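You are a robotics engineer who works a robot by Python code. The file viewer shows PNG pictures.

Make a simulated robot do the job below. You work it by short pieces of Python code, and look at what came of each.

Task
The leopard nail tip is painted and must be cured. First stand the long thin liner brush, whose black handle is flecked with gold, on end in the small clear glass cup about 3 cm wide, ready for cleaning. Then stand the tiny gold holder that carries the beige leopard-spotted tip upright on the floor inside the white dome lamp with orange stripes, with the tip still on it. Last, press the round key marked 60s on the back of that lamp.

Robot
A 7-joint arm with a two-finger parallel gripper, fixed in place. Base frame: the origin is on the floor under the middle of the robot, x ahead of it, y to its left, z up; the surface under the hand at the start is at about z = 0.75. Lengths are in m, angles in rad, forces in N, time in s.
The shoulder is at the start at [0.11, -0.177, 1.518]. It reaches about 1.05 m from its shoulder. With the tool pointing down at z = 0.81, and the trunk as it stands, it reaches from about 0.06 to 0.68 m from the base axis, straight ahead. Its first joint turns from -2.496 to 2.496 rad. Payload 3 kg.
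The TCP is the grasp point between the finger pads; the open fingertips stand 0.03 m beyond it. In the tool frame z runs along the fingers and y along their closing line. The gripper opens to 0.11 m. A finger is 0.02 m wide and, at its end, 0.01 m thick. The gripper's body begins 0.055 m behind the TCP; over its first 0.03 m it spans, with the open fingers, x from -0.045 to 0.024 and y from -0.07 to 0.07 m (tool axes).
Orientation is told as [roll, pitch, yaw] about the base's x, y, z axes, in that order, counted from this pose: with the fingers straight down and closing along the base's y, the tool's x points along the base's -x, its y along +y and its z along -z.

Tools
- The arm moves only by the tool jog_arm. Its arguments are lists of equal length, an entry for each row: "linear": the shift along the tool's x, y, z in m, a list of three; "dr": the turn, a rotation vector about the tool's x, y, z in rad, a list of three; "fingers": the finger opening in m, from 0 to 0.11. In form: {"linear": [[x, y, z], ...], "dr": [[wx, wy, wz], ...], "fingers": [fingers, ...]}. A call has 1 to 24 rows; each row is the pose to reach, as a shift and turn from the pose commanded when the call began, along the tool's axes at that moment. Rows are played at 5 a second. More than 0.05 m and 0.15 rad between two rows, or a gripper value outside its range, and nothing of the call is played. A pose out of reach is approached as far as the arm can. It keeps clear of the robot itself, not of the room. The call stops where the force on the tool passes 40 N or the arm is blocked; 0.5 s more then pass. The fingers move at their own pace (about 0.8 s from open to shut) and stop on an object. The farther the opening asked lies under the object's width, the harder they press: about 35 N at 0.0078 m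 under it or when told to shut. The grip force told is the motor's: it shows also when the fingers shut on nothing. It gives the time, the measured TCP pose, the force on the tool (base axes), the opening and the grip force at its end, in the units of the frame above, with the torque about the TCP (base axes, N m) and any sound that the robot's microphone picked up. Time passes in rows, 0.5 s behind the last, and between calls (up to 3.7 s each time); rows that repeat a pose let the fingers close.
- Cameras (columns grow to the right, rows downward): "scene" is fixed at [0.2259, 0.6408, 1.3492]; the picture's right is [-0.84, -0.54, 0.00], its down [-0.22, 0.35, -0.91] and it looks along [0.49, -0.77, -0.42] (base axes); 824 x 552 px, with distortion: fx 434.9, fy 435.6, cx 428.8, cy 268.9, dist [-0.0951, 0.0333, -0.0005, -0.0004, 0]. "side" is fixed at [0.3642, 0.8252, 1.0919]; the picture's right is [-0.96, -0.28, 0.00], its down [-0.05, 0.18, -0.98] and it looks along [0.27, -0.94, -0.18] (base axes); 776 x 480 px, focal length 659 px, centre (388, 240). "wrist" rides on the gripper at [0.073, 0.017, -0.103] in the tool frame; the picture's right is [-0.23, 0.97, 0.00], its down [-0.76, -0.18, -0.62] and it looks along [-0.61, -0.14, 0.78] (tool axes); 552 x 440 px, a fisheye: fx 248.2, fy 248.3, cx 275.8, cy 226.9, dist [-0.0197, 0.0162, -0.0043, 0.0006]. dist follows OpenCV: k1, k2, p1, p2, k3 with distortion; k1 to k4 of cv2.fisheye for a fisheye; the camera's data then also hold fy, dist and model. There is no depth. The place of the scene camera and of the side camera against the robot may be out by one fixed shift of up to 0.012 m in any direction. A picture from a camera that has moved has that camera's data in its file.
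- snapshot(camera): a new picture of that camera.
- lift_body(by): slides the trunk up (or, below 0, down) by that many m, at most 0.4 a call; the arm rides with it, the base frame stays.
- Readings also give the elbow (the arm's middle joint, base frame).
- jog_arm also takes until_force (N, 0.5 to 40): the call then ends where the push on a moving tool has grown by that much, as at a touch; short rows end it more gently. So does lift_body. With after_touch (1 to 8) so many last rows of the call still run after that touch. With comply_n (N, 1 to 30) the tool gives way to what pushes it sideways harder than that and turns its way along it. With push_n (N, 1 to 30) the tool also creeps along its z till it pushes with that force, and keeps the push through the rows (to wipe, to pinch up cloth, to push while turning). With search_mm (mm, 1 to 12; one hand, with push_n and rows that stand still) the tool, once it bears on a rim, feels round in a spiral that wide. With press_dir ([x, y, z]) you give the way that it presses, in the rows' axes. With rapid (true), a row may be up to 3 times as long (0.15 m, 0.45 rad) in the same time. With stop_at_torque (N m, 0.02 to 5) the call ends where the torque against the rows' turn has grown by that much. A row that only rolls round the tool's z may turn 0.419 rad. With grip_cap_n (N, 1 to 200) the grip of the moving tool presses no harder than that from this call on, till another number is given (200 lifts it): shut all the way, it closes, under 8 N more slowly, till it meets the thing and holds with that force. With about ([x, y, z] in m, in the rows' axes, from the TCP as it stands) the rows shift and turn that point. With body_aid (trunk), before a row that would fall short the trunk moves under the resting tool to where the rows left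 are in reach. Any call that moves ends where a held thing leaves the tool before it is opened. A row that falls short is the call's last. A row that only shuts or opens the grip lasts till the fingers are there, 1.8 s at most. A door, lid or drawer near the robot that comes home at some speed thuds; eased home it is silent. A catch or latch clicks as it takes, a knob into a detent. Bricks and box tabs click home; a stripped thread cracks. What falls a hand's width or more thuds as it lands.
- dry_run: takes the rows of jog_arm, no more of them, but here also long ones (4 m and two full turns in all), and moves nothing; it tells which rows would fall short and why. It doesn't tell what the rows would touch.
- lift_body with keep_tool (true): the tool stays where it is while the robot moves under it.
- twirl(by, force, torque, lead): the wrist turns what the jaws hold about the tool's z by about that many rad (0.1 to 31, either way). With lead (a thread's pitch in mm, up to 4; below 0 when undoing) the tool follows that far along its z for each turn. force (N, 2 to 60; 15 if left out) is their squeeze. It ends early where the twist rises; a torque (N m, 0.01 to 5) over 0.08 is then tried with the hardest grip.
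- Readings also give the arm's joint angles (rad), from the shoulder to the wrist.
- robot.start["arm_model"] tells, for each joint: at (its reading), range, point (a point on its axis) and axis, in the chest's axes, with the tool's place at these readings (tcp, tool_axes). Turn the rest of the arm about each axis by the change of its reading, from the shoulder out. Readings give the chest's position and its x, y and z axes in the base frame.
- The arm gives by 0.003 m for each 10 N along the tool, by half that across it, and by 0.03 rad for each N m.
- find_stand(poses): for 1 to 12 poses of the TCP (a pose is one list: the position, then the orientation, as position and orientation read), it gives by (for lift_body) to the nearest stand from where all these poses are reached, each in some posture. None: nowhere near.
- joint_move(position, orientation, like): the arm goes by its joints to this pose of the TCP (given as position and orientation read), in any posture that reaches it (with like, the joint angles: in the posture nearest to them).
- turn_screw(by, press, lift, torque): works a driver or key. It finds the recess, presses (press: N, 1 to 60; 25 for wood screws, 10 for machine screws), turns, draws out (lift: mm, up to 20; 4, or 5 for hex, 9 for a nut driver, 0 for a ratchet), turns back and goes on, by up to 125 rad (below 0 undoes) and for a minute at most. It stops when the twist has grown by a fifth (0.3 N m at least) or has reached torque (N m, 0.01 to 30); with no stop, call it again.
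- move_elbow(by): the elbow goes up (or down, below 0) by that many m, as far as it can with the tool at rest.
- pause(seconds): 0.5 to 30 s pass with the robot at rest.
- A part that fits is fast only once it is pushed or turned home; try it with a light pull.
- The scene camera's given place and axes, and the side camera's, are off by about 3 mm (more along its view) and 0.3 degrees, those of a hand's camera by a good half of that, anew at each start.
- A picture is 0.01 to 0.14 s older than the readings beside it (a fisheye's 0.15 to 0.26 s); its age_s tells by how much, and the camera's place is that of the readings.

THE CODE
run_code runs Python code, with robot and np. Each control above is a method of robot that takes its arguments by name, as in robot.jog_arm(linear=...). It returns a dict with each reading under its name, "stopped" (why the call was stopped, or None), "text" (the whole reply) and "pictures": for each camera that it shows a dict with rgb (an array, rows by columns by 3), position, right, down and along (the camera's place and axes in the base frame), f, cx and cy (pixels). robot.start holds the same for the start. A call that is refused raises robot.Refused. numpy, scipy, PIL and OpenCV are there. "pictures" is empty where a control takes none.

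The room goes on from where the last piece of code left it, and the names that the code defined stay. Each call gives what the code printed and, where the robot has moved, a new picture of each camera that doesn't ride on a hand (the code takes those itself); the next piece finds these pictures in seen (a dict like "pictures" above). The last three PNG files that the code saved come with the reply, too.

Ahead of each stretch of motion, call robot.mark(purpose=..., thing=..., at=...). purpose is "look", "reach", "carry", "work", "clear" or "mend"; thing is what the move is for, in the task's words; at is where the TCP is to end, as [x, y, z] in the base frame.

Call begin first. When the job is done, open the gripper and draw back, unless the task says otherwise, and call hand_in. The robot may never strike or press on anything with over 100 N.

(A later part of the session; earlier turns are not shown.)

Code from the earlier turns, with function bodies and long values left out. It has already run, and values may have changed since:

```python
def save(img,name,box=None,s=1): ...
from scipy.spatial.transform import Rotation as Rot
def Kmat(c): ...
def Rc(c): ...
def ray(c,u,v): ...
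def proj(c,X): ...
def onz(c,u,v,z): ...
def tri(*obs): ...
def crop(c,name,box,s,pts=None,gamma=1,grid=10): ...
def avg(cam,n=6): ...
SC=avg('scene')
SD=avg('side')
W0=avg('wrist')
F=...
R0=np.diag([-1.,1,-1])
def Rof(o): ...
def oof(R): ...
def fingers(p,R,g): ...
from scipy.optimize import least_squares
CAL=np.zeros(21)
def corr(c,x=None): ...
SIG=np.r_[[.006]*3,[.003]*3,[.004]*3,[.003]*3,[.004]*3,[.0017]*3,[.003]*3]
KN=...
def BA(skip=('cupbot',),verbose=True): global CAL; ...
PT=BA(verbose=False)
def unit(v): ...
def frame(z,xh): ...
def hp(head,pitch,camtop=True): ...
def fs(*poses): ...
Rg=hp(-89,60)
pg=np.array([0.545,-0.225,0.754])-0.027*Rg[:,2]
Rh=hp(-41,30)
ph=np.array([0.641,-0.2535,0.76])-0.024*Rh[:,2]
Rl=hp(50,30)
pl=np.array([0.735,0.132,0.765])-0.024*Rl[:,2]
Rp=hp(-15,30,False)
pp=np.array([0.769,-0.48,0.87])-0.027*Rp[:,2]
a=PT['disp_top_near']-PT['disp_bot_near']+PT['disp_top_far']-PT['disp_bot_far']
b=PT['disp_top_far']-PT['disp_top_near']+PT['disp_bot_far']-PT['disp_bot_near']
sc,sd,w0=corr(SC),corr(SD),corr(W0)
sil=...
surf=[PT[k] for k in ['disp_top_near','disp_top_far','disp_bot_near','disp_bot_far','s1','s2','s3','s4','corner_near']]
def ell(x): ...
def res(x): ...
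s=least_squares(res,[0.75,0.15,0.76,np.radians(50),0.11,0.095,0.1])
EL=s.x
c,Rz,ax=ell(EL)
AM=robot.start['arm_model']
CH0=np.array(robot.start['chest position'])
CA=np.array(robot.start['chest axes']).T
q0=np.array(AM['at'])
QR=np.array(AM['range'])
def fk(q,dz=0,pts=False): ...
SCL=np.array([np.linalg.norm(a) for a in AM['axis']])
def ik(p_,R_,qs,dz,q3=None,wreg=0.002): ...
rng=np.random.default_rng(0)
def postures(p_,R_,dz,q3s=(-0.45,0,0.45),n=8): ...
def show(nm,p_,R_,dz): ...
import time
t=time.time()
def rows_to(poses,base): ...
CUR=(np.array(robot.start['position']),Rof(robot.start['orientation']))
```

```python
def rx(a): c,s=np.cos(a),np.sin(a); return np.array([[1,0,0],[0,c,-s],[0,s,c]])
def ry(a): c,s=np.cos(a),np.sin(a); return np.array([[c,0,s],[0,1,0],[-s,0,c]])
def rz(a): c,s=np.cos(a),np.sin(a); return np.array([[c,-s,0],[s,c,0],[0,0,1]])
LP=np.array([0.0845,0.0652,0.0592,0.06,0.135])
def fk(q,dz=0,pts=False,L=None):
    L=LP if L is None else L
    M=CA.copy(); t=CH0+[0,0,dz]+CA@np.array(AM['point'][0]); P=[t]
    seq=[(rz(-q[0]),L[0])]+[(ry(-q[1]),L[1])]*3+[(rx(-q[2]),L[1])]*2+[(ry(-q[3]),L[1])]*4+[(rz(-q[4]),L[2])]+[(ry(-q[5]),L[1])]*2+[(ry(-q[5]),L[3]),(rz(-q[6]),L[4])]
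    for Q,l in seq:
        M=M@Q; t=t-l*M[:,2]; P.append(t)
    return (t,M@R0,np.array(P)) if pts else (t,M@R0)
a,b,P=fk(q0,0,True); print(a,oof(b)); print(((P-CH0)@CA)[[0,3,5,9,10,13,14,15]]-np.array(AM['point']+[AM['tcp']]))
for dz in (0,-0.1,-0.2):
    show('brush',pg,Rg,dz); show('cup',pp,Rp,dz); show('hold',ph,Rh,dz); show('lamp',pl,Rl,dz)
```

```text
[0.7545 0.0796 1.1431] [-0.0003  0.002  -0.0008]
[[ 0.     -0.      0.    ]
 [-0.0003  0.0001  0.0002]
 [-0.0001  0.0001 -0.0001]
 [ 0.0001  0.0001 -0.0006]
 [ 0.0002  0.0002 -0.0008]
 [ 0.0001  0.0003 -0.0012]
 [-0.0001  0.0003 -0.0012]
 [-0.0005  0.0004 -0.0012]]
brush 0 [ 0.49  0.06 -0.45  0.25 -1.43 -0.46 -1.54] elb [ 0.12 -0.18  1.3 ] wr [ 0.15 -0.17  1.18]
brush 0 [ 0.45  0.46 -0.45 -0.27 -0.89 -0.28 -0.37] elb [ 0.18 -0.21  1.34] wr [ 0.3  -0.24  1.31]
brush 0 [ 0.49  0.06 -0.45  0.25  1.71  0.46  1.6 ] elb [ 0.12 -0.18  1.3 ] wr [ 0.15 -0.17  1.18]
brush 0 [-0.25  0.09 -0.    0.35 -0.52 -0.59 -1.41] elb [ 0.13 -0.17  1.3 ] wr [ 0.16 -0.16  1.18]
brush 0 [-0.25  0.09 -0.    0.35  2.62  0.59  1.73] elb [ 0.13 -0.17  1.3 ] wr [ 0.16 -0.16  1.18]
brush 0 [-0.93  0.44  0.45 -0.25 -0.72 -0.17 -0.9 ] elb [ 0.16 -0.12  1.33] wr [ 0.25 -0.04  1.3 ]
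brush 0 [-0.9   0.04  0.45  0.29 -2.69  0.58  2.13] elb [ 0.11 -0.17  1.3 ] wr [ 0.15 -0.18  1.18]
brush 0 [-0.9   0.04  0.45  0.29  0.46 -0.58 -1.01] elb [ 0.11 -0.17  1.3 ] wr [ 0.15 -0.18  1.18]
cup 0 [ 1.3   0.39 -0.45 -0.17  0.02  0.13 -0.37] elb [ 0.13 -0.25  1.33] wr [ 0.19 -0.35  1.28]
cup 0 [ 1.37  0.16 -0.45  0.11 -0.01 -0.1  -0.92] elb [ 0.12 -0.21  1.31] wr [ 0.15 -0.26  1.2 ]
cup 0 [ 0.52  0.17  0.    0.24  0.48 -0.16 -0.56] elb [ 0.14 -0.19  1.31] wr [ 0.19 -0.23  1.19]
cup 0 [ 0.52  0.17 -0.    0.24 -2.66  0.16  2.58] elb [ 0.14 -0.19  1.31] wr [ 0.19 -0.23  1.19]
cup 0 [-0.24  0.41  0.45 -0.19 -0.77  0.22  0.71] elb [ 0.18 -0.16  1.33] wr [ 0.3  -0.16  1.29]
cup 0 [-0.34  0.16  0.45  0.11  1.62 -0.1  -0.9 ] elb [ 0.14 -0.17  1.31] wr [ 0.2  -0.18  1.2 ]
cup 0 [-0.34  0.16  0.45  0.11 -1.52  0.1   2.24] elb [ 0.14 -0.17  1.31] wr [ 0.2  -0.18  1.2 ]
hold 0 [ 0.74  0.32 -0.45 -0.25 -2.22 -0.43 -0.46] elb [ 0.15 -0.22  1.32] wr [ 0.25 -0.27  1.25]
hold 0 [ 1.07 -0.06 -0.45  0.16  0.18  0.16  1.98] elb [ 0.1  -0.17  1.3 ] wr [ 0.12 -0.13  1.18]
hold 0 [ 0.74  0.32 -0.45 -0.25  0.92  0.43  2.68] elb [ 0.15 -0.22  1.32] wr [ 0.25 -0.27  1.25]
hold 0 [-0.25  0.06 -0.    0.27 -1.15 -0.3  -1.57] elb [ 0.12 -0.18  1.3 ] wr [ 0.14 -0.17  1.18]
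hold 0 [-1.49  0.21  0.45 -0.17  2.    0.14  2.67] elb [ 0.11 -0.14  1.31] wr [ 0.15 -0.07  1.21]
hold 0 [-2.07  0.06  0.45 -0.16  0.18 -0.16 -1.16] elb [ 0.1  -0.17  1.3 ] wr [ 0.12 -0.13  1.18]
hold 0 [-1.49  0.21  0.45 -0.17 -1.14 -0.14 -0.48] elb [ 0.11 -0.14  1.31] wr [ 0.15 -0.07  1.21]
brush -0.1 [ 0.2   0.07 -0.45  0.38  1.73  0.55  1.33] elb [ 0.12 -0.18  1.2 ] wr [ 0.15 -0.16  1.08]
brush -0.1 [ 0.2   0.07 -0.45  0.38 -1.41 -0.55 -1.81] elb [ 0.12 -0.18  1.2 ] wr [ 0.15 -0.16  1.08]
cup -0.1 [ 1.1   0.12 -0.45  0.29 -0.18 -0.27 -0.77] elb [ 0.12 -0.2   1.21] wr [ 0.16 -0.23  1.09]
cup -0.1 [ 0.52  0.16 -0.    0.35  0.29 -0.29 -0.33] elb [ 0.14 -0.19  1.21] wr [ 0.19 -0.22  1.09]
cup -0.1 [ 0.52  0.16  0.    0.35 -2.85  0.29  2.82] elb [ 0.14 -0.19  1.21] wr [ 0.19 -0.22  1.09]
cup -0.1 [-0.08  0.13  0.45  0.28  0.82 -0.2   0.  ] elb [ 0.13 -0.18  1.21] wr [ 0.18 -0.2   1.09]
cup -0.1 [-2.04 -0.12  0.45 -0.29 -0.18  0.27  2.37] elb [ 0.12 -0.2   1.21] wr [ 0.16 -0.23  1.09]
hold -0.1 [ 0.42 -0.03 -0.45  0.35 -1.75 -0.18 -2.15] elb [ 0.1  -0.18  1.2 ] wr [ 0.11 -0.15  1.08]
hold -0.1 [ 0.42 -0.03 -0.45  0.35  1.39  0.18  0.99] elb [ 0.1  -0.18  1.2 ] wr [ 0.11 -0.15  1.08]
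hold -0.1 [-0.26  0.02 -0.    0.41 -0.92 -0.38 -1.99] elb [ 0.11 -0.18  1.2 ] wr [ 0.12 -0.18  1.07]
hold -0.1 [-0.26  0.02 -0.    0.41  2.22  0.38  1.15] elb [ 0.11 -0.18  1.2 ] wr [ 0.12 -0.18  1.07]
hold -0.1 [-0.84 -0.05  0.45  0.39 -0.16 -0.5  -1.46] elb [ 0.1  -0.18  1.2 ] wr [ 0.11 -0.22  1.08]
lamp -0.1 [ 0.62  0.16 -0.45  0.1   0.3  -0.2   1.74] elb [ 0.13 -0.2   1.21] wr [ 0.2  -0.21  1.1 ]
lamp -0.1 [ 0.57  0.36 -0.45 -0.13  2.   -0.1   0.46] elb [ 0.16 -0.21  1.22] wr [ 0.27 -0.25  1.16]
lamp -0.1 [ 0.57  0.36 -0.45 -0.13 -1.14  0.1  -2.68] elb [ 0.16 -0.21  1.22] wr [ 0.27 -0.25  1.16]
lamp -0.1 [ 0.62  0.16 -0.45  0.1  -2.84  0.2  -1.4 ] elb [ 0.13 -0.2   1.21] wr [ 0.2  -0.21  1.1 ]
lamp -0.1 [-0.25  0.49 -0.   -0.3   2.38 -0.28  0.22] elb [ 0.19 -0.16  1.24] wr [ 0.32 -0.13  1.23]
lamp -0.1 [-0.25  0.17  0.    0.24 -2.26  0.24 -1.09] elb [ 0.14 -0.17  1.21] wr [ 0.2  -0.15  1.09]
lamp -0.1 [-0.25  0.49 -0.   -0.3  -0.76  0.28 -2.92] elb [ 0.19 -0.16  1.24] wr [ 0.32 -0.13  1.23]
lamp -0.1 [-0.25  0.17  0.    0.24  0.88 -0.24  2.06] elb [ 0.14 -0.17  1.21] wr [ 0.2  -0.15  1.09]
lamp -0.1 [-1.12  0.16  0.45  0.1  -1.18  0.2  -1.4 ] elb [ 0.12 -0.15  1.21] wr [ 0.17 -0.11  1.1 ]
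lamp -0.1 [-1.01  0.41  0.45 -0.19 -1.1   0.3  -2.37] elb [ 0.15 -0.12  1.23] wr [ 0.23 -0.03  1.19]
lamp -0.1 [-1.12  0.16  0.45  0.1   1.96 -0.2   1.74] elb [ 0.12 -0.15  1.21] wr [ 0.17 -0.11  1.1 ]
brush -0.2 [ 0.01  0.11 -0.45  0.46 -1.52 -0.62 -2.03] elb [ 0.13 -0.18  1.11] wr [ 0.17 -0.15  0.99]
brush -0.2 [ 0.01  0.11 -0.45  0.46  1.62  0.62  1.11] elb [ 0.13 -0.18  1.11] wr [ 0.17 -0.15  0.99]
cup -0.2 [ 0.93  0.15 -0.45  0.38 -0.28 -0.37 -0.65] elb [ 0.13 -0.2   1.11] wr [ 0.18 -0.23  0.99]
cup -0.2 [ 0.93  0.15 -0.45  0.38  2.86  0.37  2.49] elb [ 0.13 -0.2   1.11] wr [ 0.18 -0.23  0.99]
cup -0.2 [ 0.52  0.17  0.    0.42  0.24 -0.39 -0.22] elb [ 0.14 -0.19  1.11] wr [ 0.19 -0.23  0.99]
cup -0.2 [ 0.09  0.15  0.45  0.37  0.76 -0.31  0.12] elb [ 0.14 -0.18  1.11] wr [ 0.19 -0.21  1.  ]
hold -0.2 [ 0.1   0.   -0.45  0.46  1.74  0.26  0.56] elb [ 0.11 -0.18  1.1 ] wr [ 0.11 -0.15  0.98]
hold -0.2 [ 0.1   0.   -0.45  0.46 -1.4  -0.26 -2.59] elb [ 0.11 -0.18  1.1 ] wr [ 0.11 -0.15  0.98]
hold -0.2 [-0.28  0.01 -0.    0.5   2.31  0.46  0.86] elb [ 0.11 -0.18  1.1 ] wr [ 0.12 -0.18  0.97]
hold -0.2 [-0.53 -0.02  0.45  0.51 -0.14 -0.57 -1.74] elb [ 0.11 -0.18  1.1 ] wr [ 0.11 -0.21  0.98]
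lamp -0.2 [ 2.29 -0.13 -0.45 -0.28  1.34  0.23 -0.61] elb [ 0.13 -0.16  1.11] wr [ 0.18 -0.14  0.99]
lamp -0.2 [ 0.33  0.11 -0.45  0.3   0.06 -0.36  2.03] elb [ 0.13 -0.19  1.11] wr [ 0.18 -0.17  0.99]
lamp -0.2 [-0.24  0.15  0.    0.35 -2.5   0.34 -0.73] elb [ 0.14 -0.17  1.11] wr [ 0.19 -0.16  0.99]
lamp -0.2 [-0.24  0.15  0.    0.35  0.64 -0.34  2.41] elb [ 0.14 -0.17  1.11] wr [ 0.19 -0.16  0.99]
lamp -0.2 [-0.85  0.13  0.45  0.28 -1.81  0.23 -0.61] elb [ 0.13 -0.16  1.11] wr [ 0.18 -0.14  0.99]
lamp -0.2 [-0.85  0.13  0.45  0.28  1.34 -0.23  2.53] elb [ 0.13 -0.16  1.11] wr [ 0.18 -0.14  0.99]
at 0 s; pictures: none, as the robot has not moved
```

```python
from scipy.spatial.transform import Slerp
from scipy.interpolate import CubicSpline, PchipInterpolator
CAMP=W0['tR'].T@(np.array(W0['position'])-W0['tp']); CAMR=W0['tR'].T@Rc(W0)
def wcam(p_,R_):
    c=dict(W0); c['tp']=p_;c['tR']=R_; c['position']=p_+R_@CAMP; c['right'],c['down'],c['along']=(R_@CAMR).T; return corr(c)
def visible(p_,R_,g,X):
    c=wcam(p_,R_); u,v=proj(c,X)[0]
    if not(5<u<547 and 5<v<435 and np.hypot(u-276,v-220)<272): return 'out'
    a=CAMP; b=R_.T@(X-p_); d=unit(b-a); S=a+np.linspace(0,min(0.25,np.linalg.norm(b-a)-0.002),250)[:,None]*d
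    if ((S[:,0]<0.024)&(S[:,0]>-.045)&(abs(S[:,1])<0.065)&(S[:,2]<-0.055)).any(): return 'body'
    if ((abs(S[:,0])<0.011)&(abs(S[:,1])>g/2)&(abs(S[:,1])<g/2+0.014)&(S[:,2]<0.031)).any(): return 'fing'
    return (int(u),int(v))
Rg=hp(-88.7,55)
bd=unit(PT['ferrule_end']-PT['butt']); 
gp=PT['butt']+bd*0.095; gp[2]=0.75
CORN=np.array([-0.01,0,0.03])   # lowest fingertip corner when the camera is on top
pg=gp+[0,0,0.001]-Rg@CORN
pre=pg+[0,0.025,0.07]
mouth=[np.array([0.7095,0.0986,0.755]),np.array([0.7095,0.0986,0.83]),np.array([0.66,0.139,0.77]),np.array([0.76,0.058,0.77]),np.array([0.74,0.135,0.755])]
S0=np.array(robot.start['position']);RS=Rof(robot.start['orientation'])
for s_ in (0.4,0.5,0.6,0.7):
  for yaw in (20,35,50,65):
    for tilt in (0,10):
        p_=S0+(pre-S0)*np.array([s_*1.15,s_*1.15,s_*0.9]); R_=rx(np.radians(-tilt))@rz(np.radians(yaw))@R0
        print(s_,yaw,tilt,p_,[visible(p_,R_,0.04,X) for X in mouth],visible(p_,R_,0.04,PT['cuptop']),visible(p_,R_,0.04,PT['tip']))
print([visible(pre,Rg,0.03,X) for X in (PT['butt'],PT['ferrule_end'],PT['tip'],PT['cuptop'],gp)])
```

```text
0.4 20 0 [ 0.6597 -0.0475  1.0368] [(357, 149), (372, 168), (390, 130), 'fing', (371, 168)] (52, 168) (143, 94)
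0.4 20 10 [ 0.6597 -0.0475  1.0368] [(388, 161), (399, 181), (421, 143), (358, 186), (401, 182)] (88, 153) (178, 89)
0.4 35 0 [ 0.6597 -0.0475  1.0368] [(342, 166), (354, 188), (378, 155), 'fing', (351, 187)] (36, 115) (149, 60)
0.4 35 10 [ 0.6597 -0.0475  1.0368] [(369, 184), (378, 206), (405, 175), 'fing', (377, 207)] (75, 107) (185, 65)
0.4 50 0 [ 0.6597 -0.0475  1.0368] ['fing', 'fing', (361, 177), (289, 191), 'fing'] out (165, 29)
0.4 50 10 [ 0.6597 -0.0475  1.0368] ['fing', 'fing', (383, 201), (310, 211), 'fing'] (75, 56) (198, 43)
0.4 65 0 [ 0.6597 -0.0475  1.0368] [(303, 188), (308, 212), 'fing', (267, 192), (301, 210)] out out
0.4 65 10 [ 0.6597 -0.0475  1.0368] ['fing', 'fing', (356, 221), (283, 216), (316, 237)] out (218, 25)
0.5 20 0 [ 0.6352 -0.0794  1.0107] [(375, 171), (392, 195), (408, 153), (347, 198), (387, 190)] (57, 185) (154, 111)
0.5 20 10 [ 0.6352 -0.0794  1.0107] [(404, 185), (417, 211), (438, 169), (373, 210), (415, 206)] (91, 169) (187, 107)
0.5 35 0 [ 0.6352 -0.0794  1.0107] [(354, 191), (367, 217), (390, 181), 'fing', (362, 211)] (37, 133) (156, 81)
0.5 35 10 [ 0.6352 -0.0794  1.0107] [(379, 210), 'body', (416, 203), 'fing', (386, 232)] (74, 124) (190, 85)
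0.5 50 0 [ 0.6352 -0.0794  1.0107] ['fing', 'fing', (367, 204), (295, 218), 'fing'] out (167, 51)
0.5 50 10 [ 0.6352 -0.0794  1.0107] ['fing', 'body', (387, 229), (314, 239), 'body'] (70, 74) (198, 64)
0.5 65 0 [ 0.6352 -0.0794  1.0107] [(304, 215), (308, 243), 'fing', (267, 219), (301, 235)] out (187, 24)
0.5 65 10 [ 0.6352 -0.0794  1.0107] [(318, 241), 'body', 'body', (281, 244), 'body'] out (213, 46)
0.6 20 0 [ 0.6108 -0.1112  0.9846] [(392, 194), (410, 221), (425, 177), (364, 221), (402, 211)] (63, 203) (168, 132)
0.6 20 10 [ 0.6108 -0.1112  0.9846] [(419, 210), 'body', (454, 196), 'body', 'body'] (94, 186) (198, 128)
0.6 35 0 [ 0.6108 -0.1112  0.9846] [(366, 216), 'body', (401, 207), 'fing', (372, 235)] (39, 154) (165, 106)
0.6 35 10 [ 0.6108 -0.1112  0.9846] ['body', 'body', 'body', 'body', 'body'] (74, 143) (196, 109)
0.6 50 0 [ 0.6108 -0.1112  0.9846] ['fing', 'body', (372, 231), (301, 245), 'body'] out (169, 78)
0.6 50 10 [ 0.6108 -0.1112  0.9846] ['body', 'body', 'body', 'body', 'body'] (65, 94) (198, 90)
0.6 65 0 [ 0.6108 -0.1112  0.9846] [(304, 241), 'body', 'body', (267, 247), 'body'] out (182, 52)
0.6 65 10 [ 0.6108 -0.1112  0.9846] ['body', 'body', 'body', 'body', 'body'] out (206, 71)
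0.7 20 0 [ 0.5864 -0.143   0.9585] [(407, 217), 'body', (441, 201), 'body', 'body'] (71, 223) (184, 156)
0.7 20 10 [ 0.5864 -0.143   0.9585] ['body', 'body', 'body', 'body', 'body'] (99, 206) (212, 153)
0.7 35 0 [ 0.5864 -0.143   0.9585] ['body', 'body', 'body', 'body', 'body'] (42, 176) (175, 134)
0.7 35 10 [ 0.5864 -0.143   0.9585] ['body', 'body', 'body', 'body', 'body'] (74, 165) (203, 137)
0.7 50 0 [ 0.5864 -0.143   0.9585] ['body', 'body', 'body', 'body', 'body'] (24, 120) (173, 109)
0.7 50 10 [ 0.5864 -0.143   0.9585] ['body', 'body', 'body', 'body', 'body'] (60, 116) (199, 119)
0.7 65 0 [ 0.5864 -0.143   0.9585] ['body', 'body', 'body', 'body', 'body'] out (177, 84)
0.7 65 10 [ 0.5864 -0.143   0.9585] ['body', 'body', 'body', 'body', 'body'] (59, 61) (200, 101)
[(263, 82), (295, 240), (174, 169), (93, 34), (282, 174)]
at 0 s; pictures: none, as the robot has not moved
```

```python
from scipy.spatial.transform import RotationSpline
STATE=robot.start; GAP=0.11; LOG=[]
def cur(): return np.array(STATE['position']),Rof(STATE['orientation'])
def path(wps,n=None,v=0.035,w=0.11,start=None,g0=None,ease=True):
    p0,R_0=cur() if start is None else start
    P=np.array([p0]+[np.array(a,float) for a,b,g in wps]); Rs=Rot.from_matrix([R_0]+[b for a,b,g in wps]); G=[GAP if g0 is None else g0]+[g for a,b,g in wps]
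    seg=np.maximum(np.linalg.norm(np.diff(P,axis=0),axis=1)/v,(Rs[:-1].inv()*Rs[1:]).magnitude()/w)+1e-6
    T=np.r_[0,np.cumsum(seg)]
    if n is None: n=int(np.clip(np.ceil(T[-1]*(1.35 if ease else 1)),2,24))
    u=np.arange(1,n+1)/n
    if ease:
        a=0.25; vm=1/(1-a)
        u=np.where(u<a,vm*u*u/(2*a),np.where(u>1-a,1-vm*(1-u)**2/(2*a),vm*(u-a/2)))
    t=np.clip(u*T[-1],0,T[-1])
    if len(P)>2: fp_=CubicSpline(T,P,bc_type='natural'); fr=RotationSpline(T,Rs)
    else: fp_=lambda x:P[0]+(P[1]-P[0])*x/T[-1]; fr=Slerp(T,Rs)
    return [(fp_(x),fr(x).as_matrix(),float(np.interp(x,T,G))) for x in t]
def tell(r):
    print({k:r[k] for k in ('stopped','time_s','position','orientation','contact_force','moment','finger_gap','gripper_force','joint angles','elbow','chest position') if k in r})
    if 'sound' in r['text']: print(r['text'])
def play(poses,base=None,**kw):
    global STATE,GAP
    r=robot.jog_arm(**rows_to(poses,cur() if base is None else base),**kw); STATE=r; GAP=poses[-1][2]; LOG.append(r); tell(r)
    print('err mm',np.round((cur()[0]-poses[-1][0])*1000,1),'rad',np.round(Rot.from_matrix(cur()[1]@poses[-1][1].T).as_rotvec(),4))
    return r
def dry(poses): return robot.dry_run(**rows_to(poses,cur()))['text']
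def wshot(n=5):
    c=avg('wrist',n); c['name']='wrist'; c['tp'],c['tR']=cur(); return c
def fshot(n=5):
    a=avg('scene',n);a['name']='scene';b=avg('side',n);b['name']='side';return a,b
def simq(poses,q,dz):
    out=[]
    for a,b,g in poses:
        q,e=ik(a,b,q,dz,wreg=0.003); out.append((q,e))
    return out
mid=np.array([0.635,-0.079,1.01]); Rmid=rx(np.radians(-4))@rz(np.radians(24))@R0
al=np.radians(35)
dT=np.array([np.cos(al),0,np.sin(al)])          # toward the butt, tool axes
buttT=CORN+np.array([np.sin(al),0,-np.cos(al)])*0.003+dT*0.095
def cup_pose(foot,lean,leanhead=90,head=-15):
    Rv=hp(head,35,False); h=np.radians(leanhead)
    Q=Rot.from_rotvec(np.radians(lean)*np.array([-np.sin(h),np.cos(h),0])).as_matrix(); R_=Q@Rv
    return np.array(foot)-R_@buttT,R_
cup=np.array([0.769,-0.503,0.762])
seq=[(mid,Rmid,.04),(pre,Rg,.03),(pg,Rg,.03),(pg+[0,0,0.1],Rg,0.),(*cup_pose(cup+[-0.02,0.01,0.07],8),0.),(*cup_pose(cup,8),0.),(*cup_pose(cup,32),0.)]
print(dry(seq))
q=q0.copy(); s_=cur()
for wp in seq:
    ps=path([wp],start=s_); o=simq(ps,q,0); q=o[-1][0]; s_=wp[:2]; P=fk(q,0,True)[2]
    print(np.round(q,2),round(max(e for _,e in o),4),P[8],P[13],wp[0])
```

```text
every row is in reach
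[ 0.59  0.65 -0.63 -0.17  0.35 -0.37  0.04] 0.0309 [ 0.4635 -0.1517  1.3951] [ 0.6685 -0.0579  1.1933] [ 0.635 -0.079  1.01 ]
[ 0.47  0.54 -0.61 -0.3  -0.52 -0.3  -0.42] 0.0305 [ 0.448  -0.1171  1.2999] [ 0.5424 -0.0852  1.011 ] [ 0.5449 -0.197   0.8513]
[ 0.46  0.45 -0.45 -0.26 -0.95 -0.32 -0.35] 0.0 [ 0.4548 -0.1548  1.2307] [ 0.5424 -0.1102  0.9411] [ 0.5449 -0.222   0.7813]
[ 0.51  0.56 -0.63 -0.3  -0.42 -0.3  -0.52] 0.0161 [ 0.4507 -0.1271  1.3164] [ 0.5579 -0.1051  1.0316] [ 0.5449 -0.222   0.8813]
[ 1.28  0.53 -0.6  -0.28 -2.72 -0.19  2.79] 0.0449 [ 0.3877 -0.3816  1.2964] [ 0.5683 -0.415   1.039 ] [ 0.7226 -0.4715  0.934 ]
[ 1.25  0.37 -0.42 -0.15 -2.86 -0.12  2.39] 0.0002 [ 0.3608 -0.3911  1.1897] [ 0.5884 -0.4249  0.9691] [ 0.7426 -0.4815  0.864 ]
[ 1.02  0.34 -0.36 -0.16 -2.74 -0.27  2.  ] 0.0 [ 0.3809 -0.3361  1.1544] [ 0.5883 -0.3476  0.9194] [ 0.7426 -0.4419  0.8465]
at 0 s; pictures: scene, side
```

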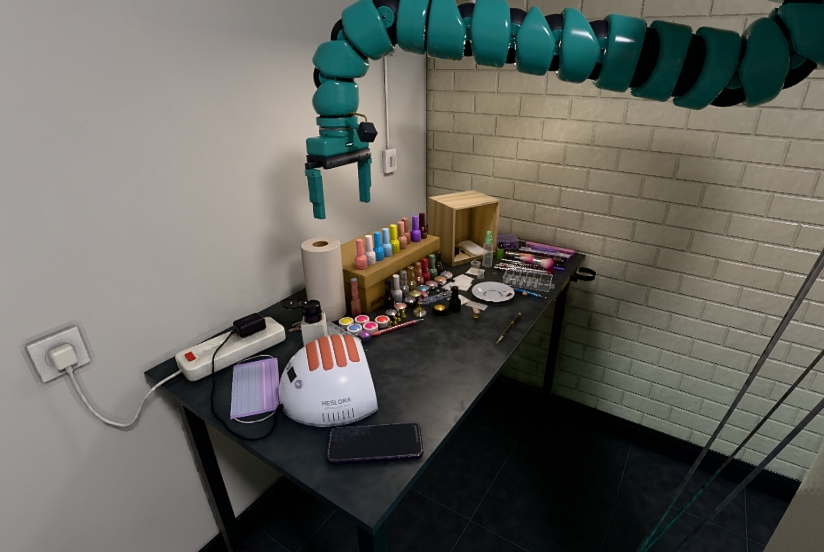

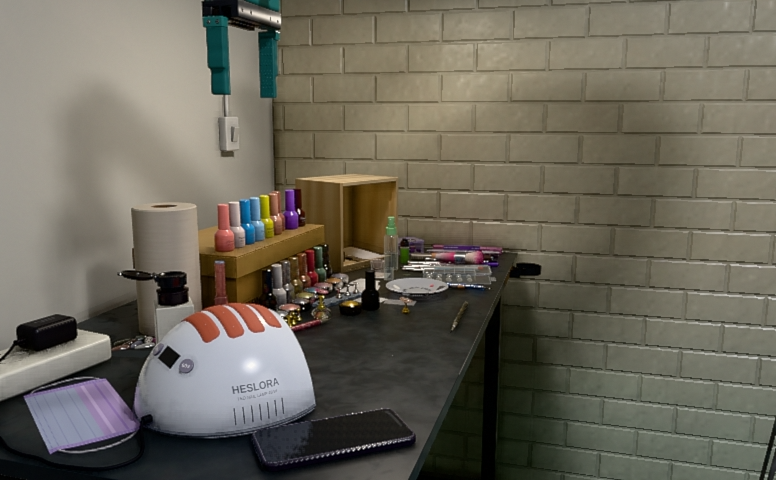

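```python
ps=path([(mid,Rmid,.04)],v=0.03)
print(len(ps),dry(ps))
robot.mark(purpose='reach',thing='liner brush',at=pg.tolist())
play(ps)
W1=wshot()
crop(W1,'a.png',(0,0,552,440),2,grid=50)
crop(W1,'b.png',(330,120,480,240),8,gamma=1.2)
crop(W1,'c.png',(30,80,200,210),7,gamma=1.3)
```

```text
11 every row is in reach
{'stopped': None, 'time_s': 5.7, 'position': [0.6339, -0.0797, 1.0113], 'orientation': [-0.064, 0.025, 0.418], 'contact_force': [-0.4, -0.2, -0.2], 'moment': [-0.02, 0.02, 0.02], 'finger_gap': 0.0398, 'gripper_force': 0.0, 'joint angles': [0.332, 0.194, -0.595, 0.337, -1.147, -0.682, -0.555], 'elbow': [0.4172, -0.0366, 1.2085], 'chest position': [0.0036, -0.0007, 1.437]}
err mm [-1.1 -0.7  1.3] rad [ 0.0012 -0.0032  0.    ]
at 6 s; pictures: scene, side, a.png, b.png, c.png
```

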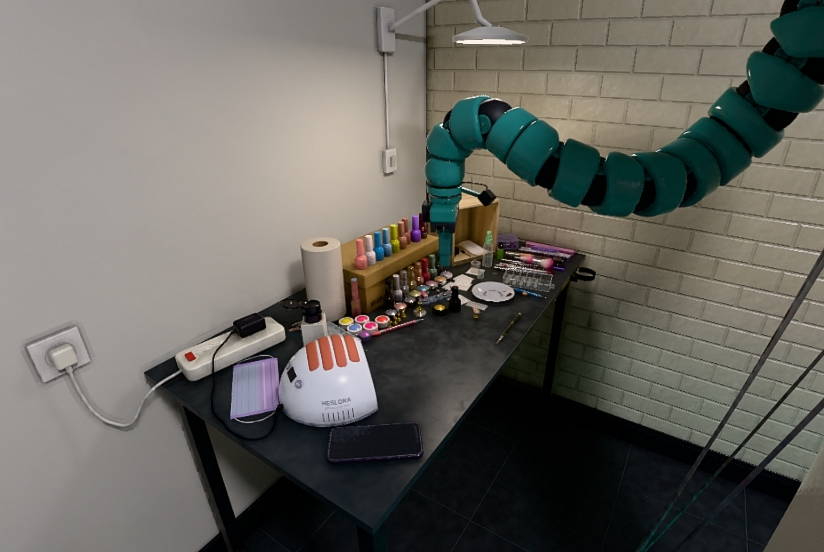

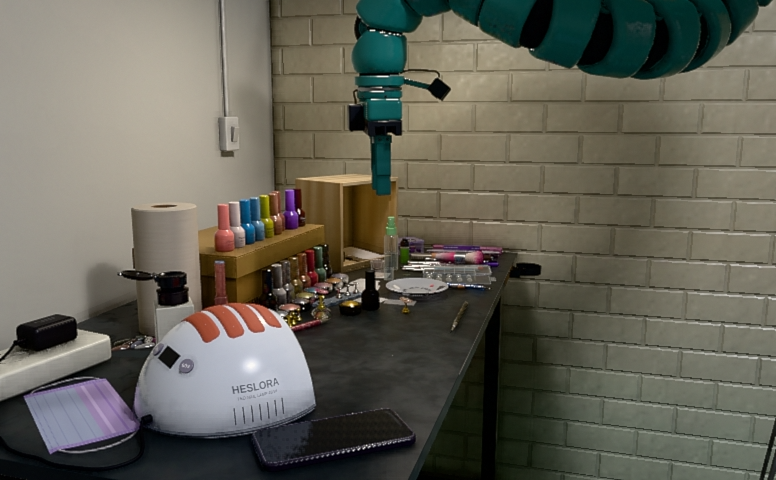

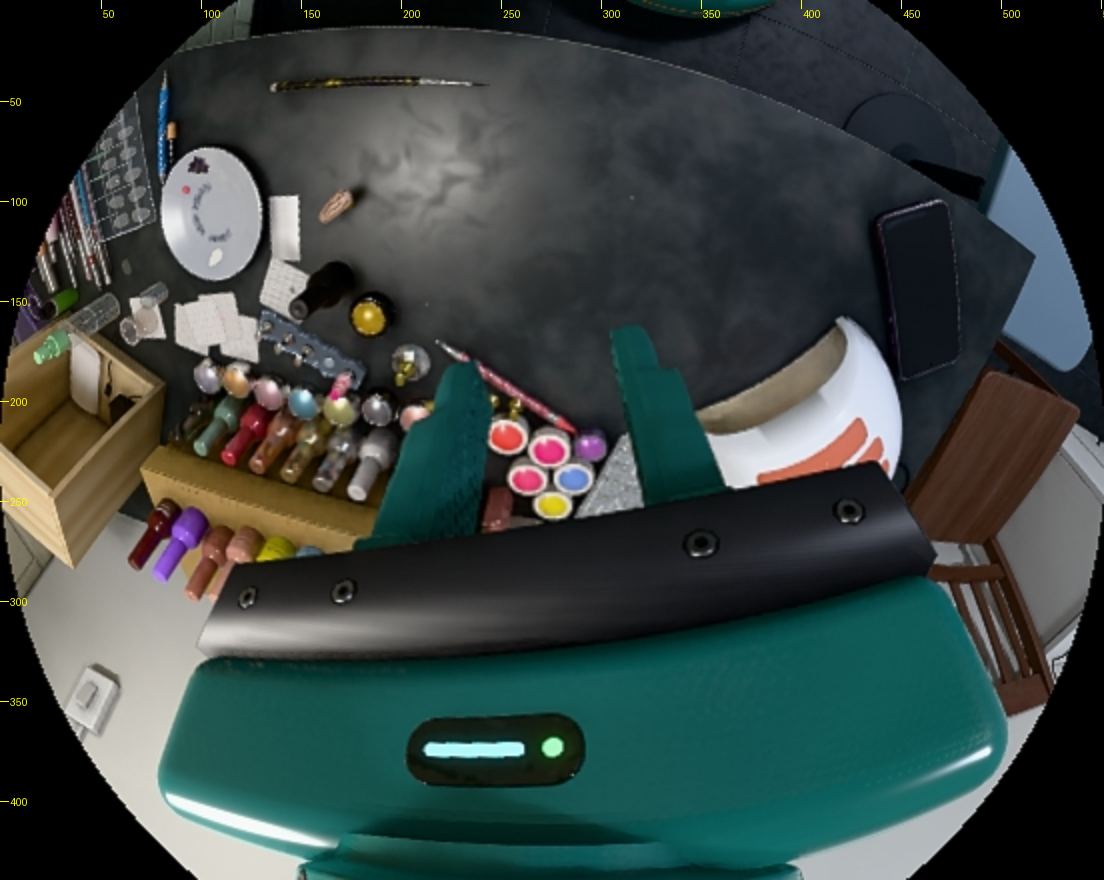

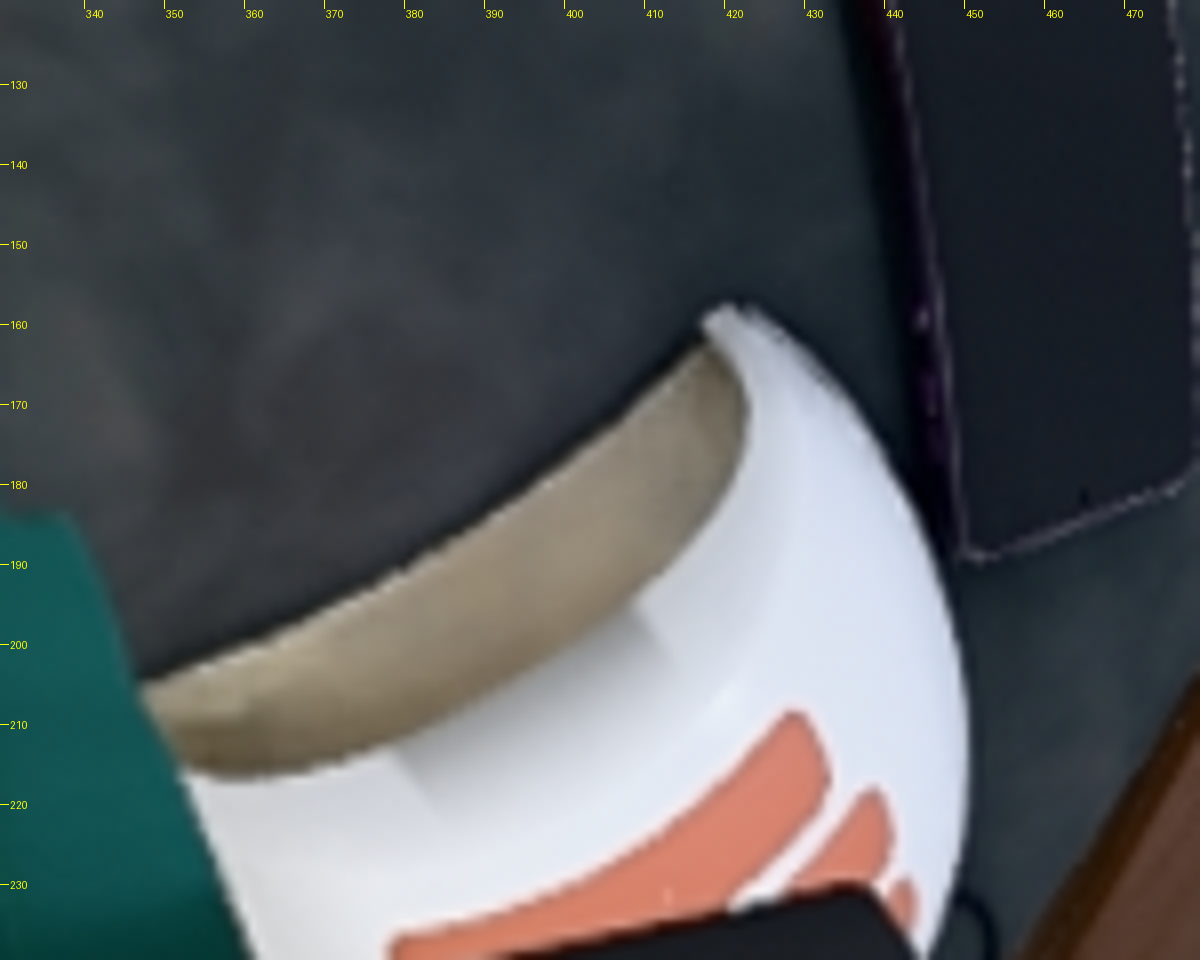

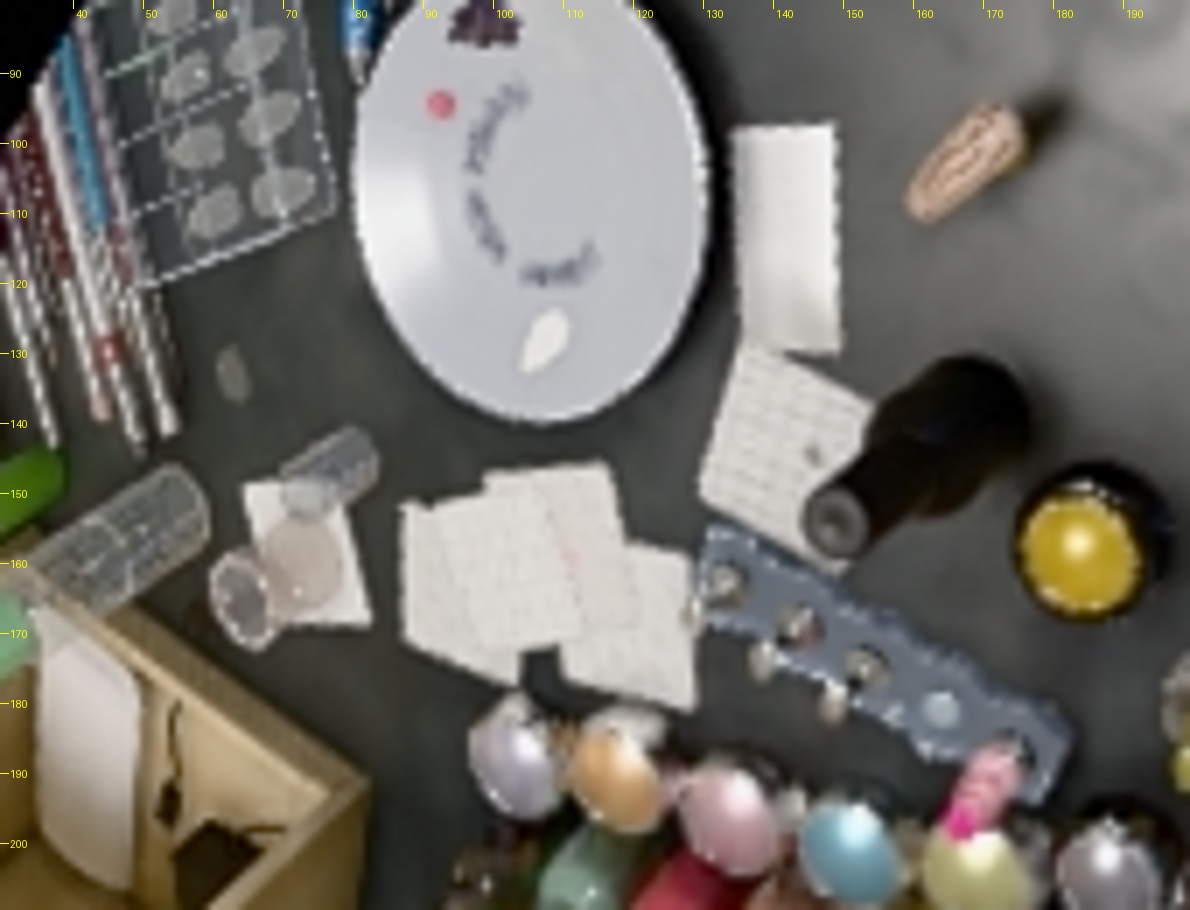

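```python
crop(W1,'a.png',(125,25,255,60),9,gamma=1.3)
crop(W1,'b.png',(50,135,95,180),20,gamma=1.2,grid=5)
SC1,SD1=fshot()
crop(SD1,'c.png',(330,10,470,205),5,gamma=1.5)
F['reddot'].append((W1,92.5,94.4));F['blackbottletop'].append((W1,148.8,154.2));F['cuptop'].append((W1,64.2,165));F['tip'].append((W1,167.3,102.7))
F['tipA'].append((W1,174,95.5));F['tipB'].append((W1,160,110.3));F['corner_near'].append((W1,421.5,157.8));F['s1'].append((W1,431.3,211))
F['butt'].append((W1,135.5,43.3));F['crateA'].append((W1,25,248));F['shelfA'].append((W1,70,234.5))
PT=BA()
w1=corr(W1)
hL=np.radians(51); aL=np.array([np.cos(hL),np.sin(hL),0]); bL=np.array([-np.sin(hL),np.cos(hL),0]); mL=np.array([0.7095,0.0986,0.75])
def L(X): return np.array([(X-mL)@aL,(X-mL)@bL,X[2]-0.75])
def onplane(c,u,v,p_,n): o,d=ray(c,u,v); return o+d*((p_-o)@n)/(d@n)
for uv in [(347,204.5),(380,191),(400,177),(417,163)]: print('floor edge',[L(onz(w1,*uv,z)) for z in (0.753,0.757)])
for uv in [(418,162.5),(423,172),(419,184),(409,195),(395,204),(378.5,213),(360,216.5),(353,215.5)]: print('arch',[L(onplane(w1,*uv,mL+aL*d,aL)) for d in (0,0.01)])
```

```text
[[-0.0048  0.0013 -0.0052]
 [-0.0002 -0.0018 -0.0002]
 [ 0.0022  0.0031 -0.0048]
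 [-0.0008  0.0024 -0.0008]
 [-0.0001  0.0023 -0.0002]
 [-0.0001  0.0004  0.0018]
 [-0.0017 -0.0009  0.0015]] 0.6053615693561535
butt [ 0.5456 -0.3298  0.7528] [[0.1, -0.2], [-0.5, 0.4], [-0.1, -0.1], [0.1, -0.3]]
ferrule_end [ 0.5421 -0.1722  0.7507] [[-0.2, 0.7], [-0.0, -0.7], [-0.4, 0.1]]
ferrule_start [ 0.5421 -0.2086  0.7518] [[-0.1, 0.1], [-0.2, 0.0], [-0.2, -0.1]]
holderbase [ 0.6399 -0.2569  0.7498] [[-0.1, 0.1], [-0.0, 0.0], [-0.2, -0.1]]
tip [ 0.6398 -0.2564  0.77  ] [[-0.2, -0.2], [-0.2, 0.3], [-0.0, -0.3], [-0.3, -0.2]]
blackbottletop [ 0.7069 -0.262   0.8166] [[0.2, 0.2], [0.2, -0.2], [-0.1, 0.3], [0.3, 0.1]]
spraytop [ 0.7558 -0.5718  0.8672] [[0.0, 0.2], [0.3, -0.3], [0.2, 0.2]]
cuptop [ 0.7685 -0.5086  0.7802] [[-0.2, -0.2], [0.5, 0.4], [-0.1, -0.1], [0.0, 0.4]]
cupbot [ 0.7711 -0.5156  0.7486] [[-0.1, 1.2], [0.2, -1.1], [-0.3, 0.5]]
captop [ 0.7328 -0.4742  0.7753] [[-0.1, 0.3], [0.3, -0.3], [-0.1, 0.2]]
reddot [ 0.6298 -0.4217  0.7556] [[0.0, 0.1], [-0.1, -0.1], [-0.0, -0.0], [-0.1, 0.0]]
key60 [0.7569 0.238  0.8201] [[0.3, -0.1], [0.0, 0.2], [0.3, 0.2]]
keyB [0.8082 0.215  0.8251] [[0.1, -0.3], [-0.1, 0.4], [0.1, -0.0]]
disp_top_near [0.7694 0.2304 0.8276] [[-0.2, 0.2], [-0.0, -0.3], [-0.2, -0.1]]
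disp_top_far [0.7926 0.2181 0.8327] [[-0.1, -0.0], [0.3, 0.1], [0.1, 0.1]]
disp_bot_near [0.7759 0.2405 0.816 ] [[0.0, 0.1], [-0.1, -0.2], [-0.0, 0.0]]
disp_bot_far [0.7995 0.2278 0.8209] [[0.1, -0.3], [-0.1, 0.4], [0.1, -0.1]]
corner_near [0.6437 0.1514 0.7521] [[0.1, -0.2], [-0.2, 0.1], [0.6, -0.8], [-0.9, 0.4]]
s1 [0.6911 0.1514 0.8428] [[0.4, 0.3], [-0.1, 0.1], [-0.3, 0.0], [0.2, 0.8]]
s2 [0.7011 0.1769 0.8438] [[0.1, 0.0], [0.5, -0.0], [0.4, 0.4]]
s3 [0.7172 0.1971 0.8434] [[0.2, -0.0], [0.2, 0.1], [0.3, 0.2]]
s4 [0.7397 0.2098 0.8423] [[-0.0, 0.2], [-0.1, -0.3], [-0.1, -0.0]]
b1 [0.7342 0.1249 1.2045] [[-0.0, -0.1], [-0.1, 0.0], [-0.2, -0.5]]
b2 [0.734  0.1045 1.2048] [[-0.1, -0.1], [0.2, 0.2], [-0.0, -0.1]]
b3 [0.7335 0.0554 1.205 ] [[-0.1, 0.1], [-0.0, -0.1], [-0.4, -0.1]]
b4 [0.7338 0.0344 1.2046] [[-0.3, 0.1], [0.1, -0.0], [-1.2, -0.1]]
crateA [ 0.8523 -0.5086  0.9451] [[0.6, 0.1], [0.2, 0.2], [-0.1, 0.3], [0.6, 0.9]]
crateB [ 0.7703 -0.6749  0.946 ] [[0.2, -0.1], [-0.5, 0.0], [-0.1, -0.2]]
crateC [ 0.9824 -0.5661  0.9475] [[0.2, -0.4], [0.5, 0.1], [0.6, 0.0]]
shelfA [ 0.87   -0.4525  0.8626] [[-0.2, -0.2], [0.0, -0.3], [0.3, -0.0], [-0.2, -0.6]]
purple [ 0.9168 -0.3872  0.9415] [[0.1, 0.3], [-0.1, -0.3], [-0.1, 0.1]]
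green [ 0.86   -0.3916  0.8267] [[0.1, 0.1], [-0.2, -0.1], [-0.1, -0.0]]
tipA [ 0.6267 -0.246   0.7714] [[-1.0, 0.5], [-0.9, -0.0], [-0.8, -0.6], [-0.7, -0.9]]
tipB [ 0.6537 -0.2686  0.7686] [[0.2, -0.6], [0.5, 0.4], [0.5, 0.1], [0.1, 0.3]]
floor edge [array([ 0.0015, -0.0697,  0.003 ]), array([-0.0012, -0.0689,  0.007 ])]
floor edge [array([ 0.0127, -0.0075,  0.003 ]), array([ 0.01  , -0.0074,  0.007 ])]
floor edge [array([0.0095, 0.0357, 0.003 ]), array([0.0067, 0.0353, 0.007 ])]
floor edge [array([0.0034, 0.0745, 0.003 ]), array([0.0008, 0.0736, 0.007 ])]
arch [array([-0.    ,  0.0753,  0.0084]), array([ 0.01  ,  0.0785, -0.0065])]
arch [array([0.    , 0.0701, 0.0382]), array([0.01  , 0.0731, 0.0245])]
arch [array([0.    , 0.0521, 0.0587]), array([0.01  , 0.0543, 0.0459])]
arch [array([0.    , 0.0291, 0.0687]), array([0.01  , 0.0304, 0.0563])]
arch [array([0.    , 0.0036, 0.07  ]), array([0.01  , 0.0038, 0.0576])]
arch [array([ 0.    , -0.0251,  0.0686]), array([ 0.01  , -0.0261,  0.0562])]
arch [array([-0.    , -0.0544,  0.0532]), array([ 0.01  , -0.0567,  0.0401])]
arch [array([ 0.    , -0.0649,  0.0417]), array([ 0.01  , -0.0676,  0.0281])]
at 6 s; pictures: a.png, b.png, c.png
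```

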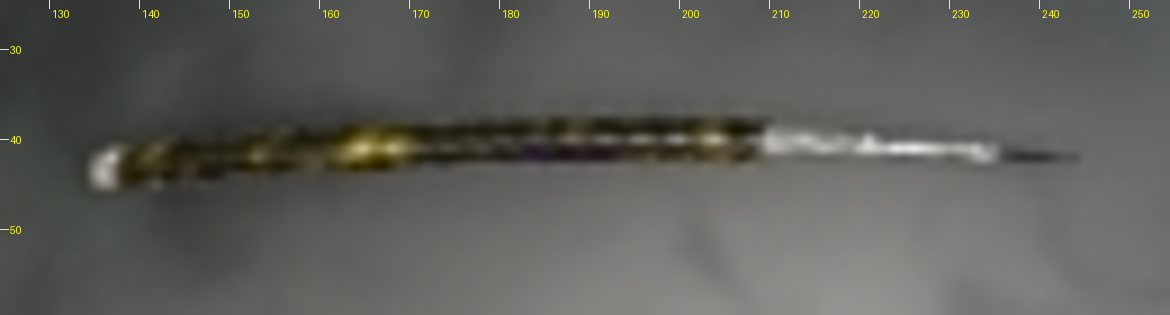

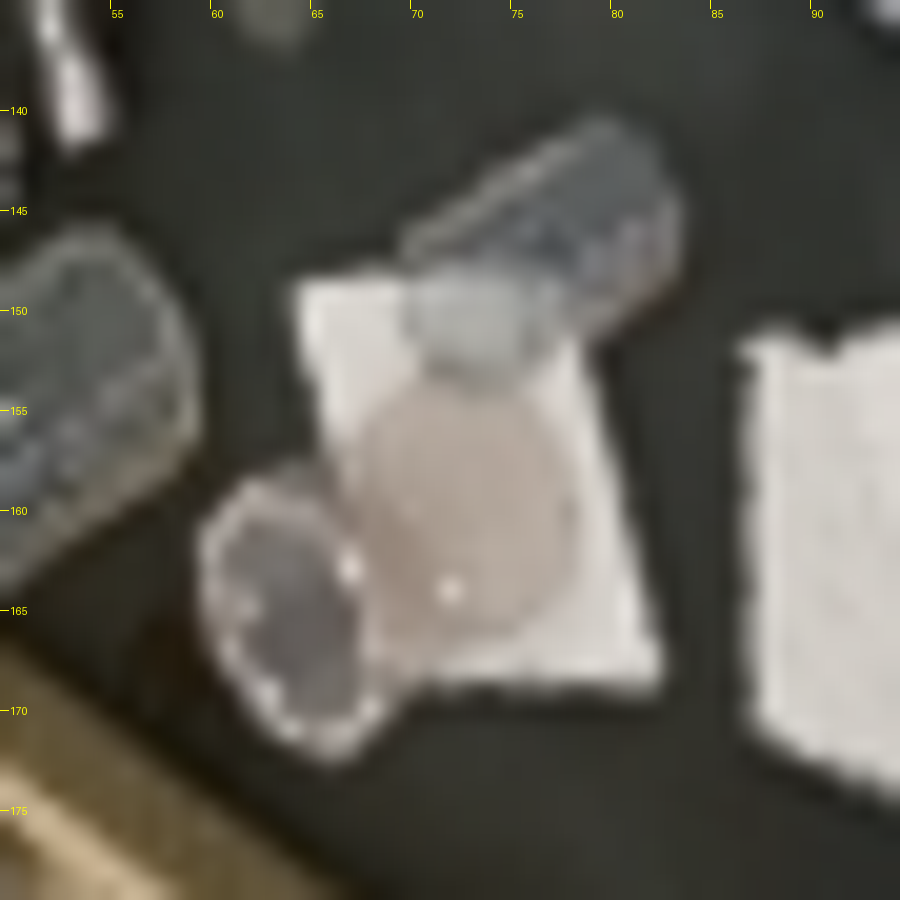

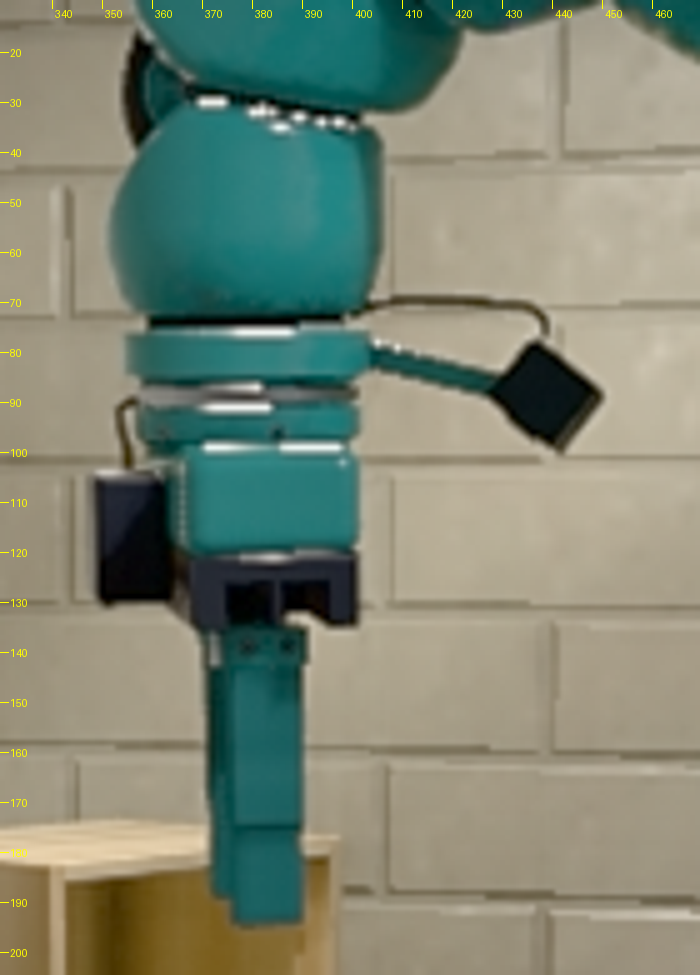

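```python
def corr(c,x=None,e=None):
    x=CAL if x is None else x
    d=dict(c); n=c['name']
    if n=='wrist':
        e=c.get('e',np.zeros(6)) if e is None else e
        dt=c['tR']@x[15:18]+e[:3]; dr=c['tR']@x[18:21]+e[3:]
    else:
        i=3 if n=='scene' else 9
        dt=x[:3]+x[i:i+3]; dr=x[i+3:i+6]
    Q=Rot.from_rotvec(dr).as_matrix()
    U,_,Vt=np.linalg.svd(Rc(c)); M=Q@U@Vt
    d['position']=np.array(c['position'])+dt; d['right'],d['down'],d['along']=M.T
    return d
ZP={}   # height priors: name -> (z, sigma)
def BA(skip=('cupbot','tipA','tipB'),verbose=True):
    global CAL
    ks=[k for k in F if k not in skip]
    ws=[]; cams={}
    for k in ks:
        for c,u,v in F[k]:
            cams.setdefault(id(c),(c,[],[]))
            cams[id(c)][1].append(ks.index(k)); cams[id(c)][2].append((u,v))
    ws=[c for c,_,_ in cams.values() if c['name']=='wrist']; wi={id(c):i for i,c in enumerate(ws)}; m=21+6*len(ws)
    X0=np.concatenate([tri(*[(corr(c),u,v) for c,u,v in F[k]])[0] for k in ks])
    def res(z):
        x=z[:21]; E=z[21:m].reshape(-1,6); X=z[m:].reshape(-1,3)
        out=[x/SIG,(E/np.r_[[.0007]*3,[.002]*3]).ravel()]
        for c,Xk,u,v in KN: out.append((proj(corr(c,x,np.zeros(6)),Xk)[0]-[u,v])/0.7)
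        for c,I,U in cams.values():
            out.append(((proj(corr(c,x,E[wi[id(c)]] if id(c) in wi else None),X[I])-np.array(U))/0.5).ravel())
        for k,(zz,sg) in ZP.items(): out.append([(X[ks.index(k),2]-zz)/sg])
        return np.concatenate(out)
    s=least_squares(res,np.r_[CAL,np.concatenate([c.get('e',np.zeros(6)) for c in ws]),X0],loss='soft_l1',x_scale=0.003)
    CAL=s.x[:21]
    for c,e in zip(ws,s.x[21:m].reshape(-1,6)): c['e']=e
    if verbose: print(CAL.reshape(-1,3),s.x[21:m].reshape(-1,6),np.sqrt(np.mean(s.fun**2)),sep='\n')
    PT={}
    for k in F:
        X,e=tri(*[(corr(c),u,v) for c,u,v in F[k]]); PT[k]=X
        if verbose is True or (verbose and k in verbose): print(k,X,[a.tolist() for a in e])
    return PT
F['ferrule_end'].append((W1,235.5,41.5));F['ferrule_start'].append((W1,209.3,40.3))
PT=BA(verbose=['butt','ferrule_end','ferrule_start','cuptop','holderbase','tip','corner_near'])
bd=unit((PT['ferrule_end']-PT['butt'])*[1,1,0]); Rg=hp(np.degrees(np.arctan2(-bd[1],-bd[0])),55)
gp=PT['butt']+bd*0.095; gp[2]=0.75
pg=gp+[0,0,0.001]-Rg@CORN; pre=pg+[0,0.02,0.055]
ps=path([(pre,Rg,.028)],v=0.03,w=0.1); t=dry(ps); print(len(ps),t)
if t.startswith('every'):
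    play(ps); W2=wshot()
    crop(W2,'a.png',(0,0,552,440),2,grid=50)
    crop(W2,'b.png',(220,40,340,260),5,proj(corr(W2),[PT['butt'],PT['ferrule_start'],gp+[0,0,.004]]),gamma=1.3)
    crop(W2,'c.png',(60,10,220,220),5,gamma=1.3)
```

```text
[[-0.0041  0.     -0.0058]
 [-0.0002 -0.0018 -0.0005]
 [ 0.0024  0.0021 -0.0045]
 [-0.0007  0.0019 -0.0005]
 [-0.0001  0.0013  0.0001]
 [-0.0001  0.0003  0.0021]
 [-0.0021 -0.0015  0.0008]]
[[-0.0002  0.      0.0003  0.0002 -0.0007 -0.0002]
 [ 0.0004 -0.0001  0.0005 -0.     -0.0004 -0.    ]]
0.5382398762720848
butt [ 0.5465 -0.329   0.7534] [[0.1, -0.3], [-0.4, 0.4], [-0.2, 0.0], [0.3, -0.3]]
ferrule_end [ 0.5429 -0.1701  0.7521] [[-0.4, 0.8], [-0.1, -0.8], [-0.1, -0.2], [-0.7, -0.1]]
ferrule_start [ 0.5432 -0.2073  0.7527] [[-0.2, 0.1], [-0.4, -0.0], [-0.0, -0.1], [-0.3, -0.6]]
holderbase [ 0.6406 -0.2559  0.7506] [[-0.2, 0.1], [-0.0, 0.1], [-0.2, -0.1]]
tip [ 0.6406 -0.2558  0.7706] [[-0.2, -0.2], [-0.2, 0.3], [-0.1, -0.2], [-0.1, -0.2]]
cuptop [ 0.769  -0.5073  0.7809] [[-0.2, -0.2], [0.6, 0.4], [-0.1, -0.1], [0.1, 0.4]]
corner_near [0.6442 0.1514 0.7529] [[0.2, -0.2], [-0.2, 0.2], [0.5, -0.8], [-0.8, 0.4]]
18 every row is in reach
{'stopped': None, 'time_s': 10.0, 'position': [0.5434, -0.205, 0.8375], 'orientation': [0.003, 0.61, 1.592], 'contact_force': [-0.2, -0.6, -0.4], 'moment': [-0.02, 0.01, -0.03], 'finger_gap': 0.0279, 'gripper_force': 0.1, 'joint angles': [0.218, 0.068, -0.419, 0.328, -1.426, -0.524, -1.628], 'elbow': [0.325, -0.0359, 1.0639], 'chest position': [0.0017, -0.0014, 1.4325]}
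err mm [-0.7  0.   1.2] rad [ 0.0008  0.0025 -0.0037]
at 10 s; pictures: scene, side, a.png, b.png, c.png
```

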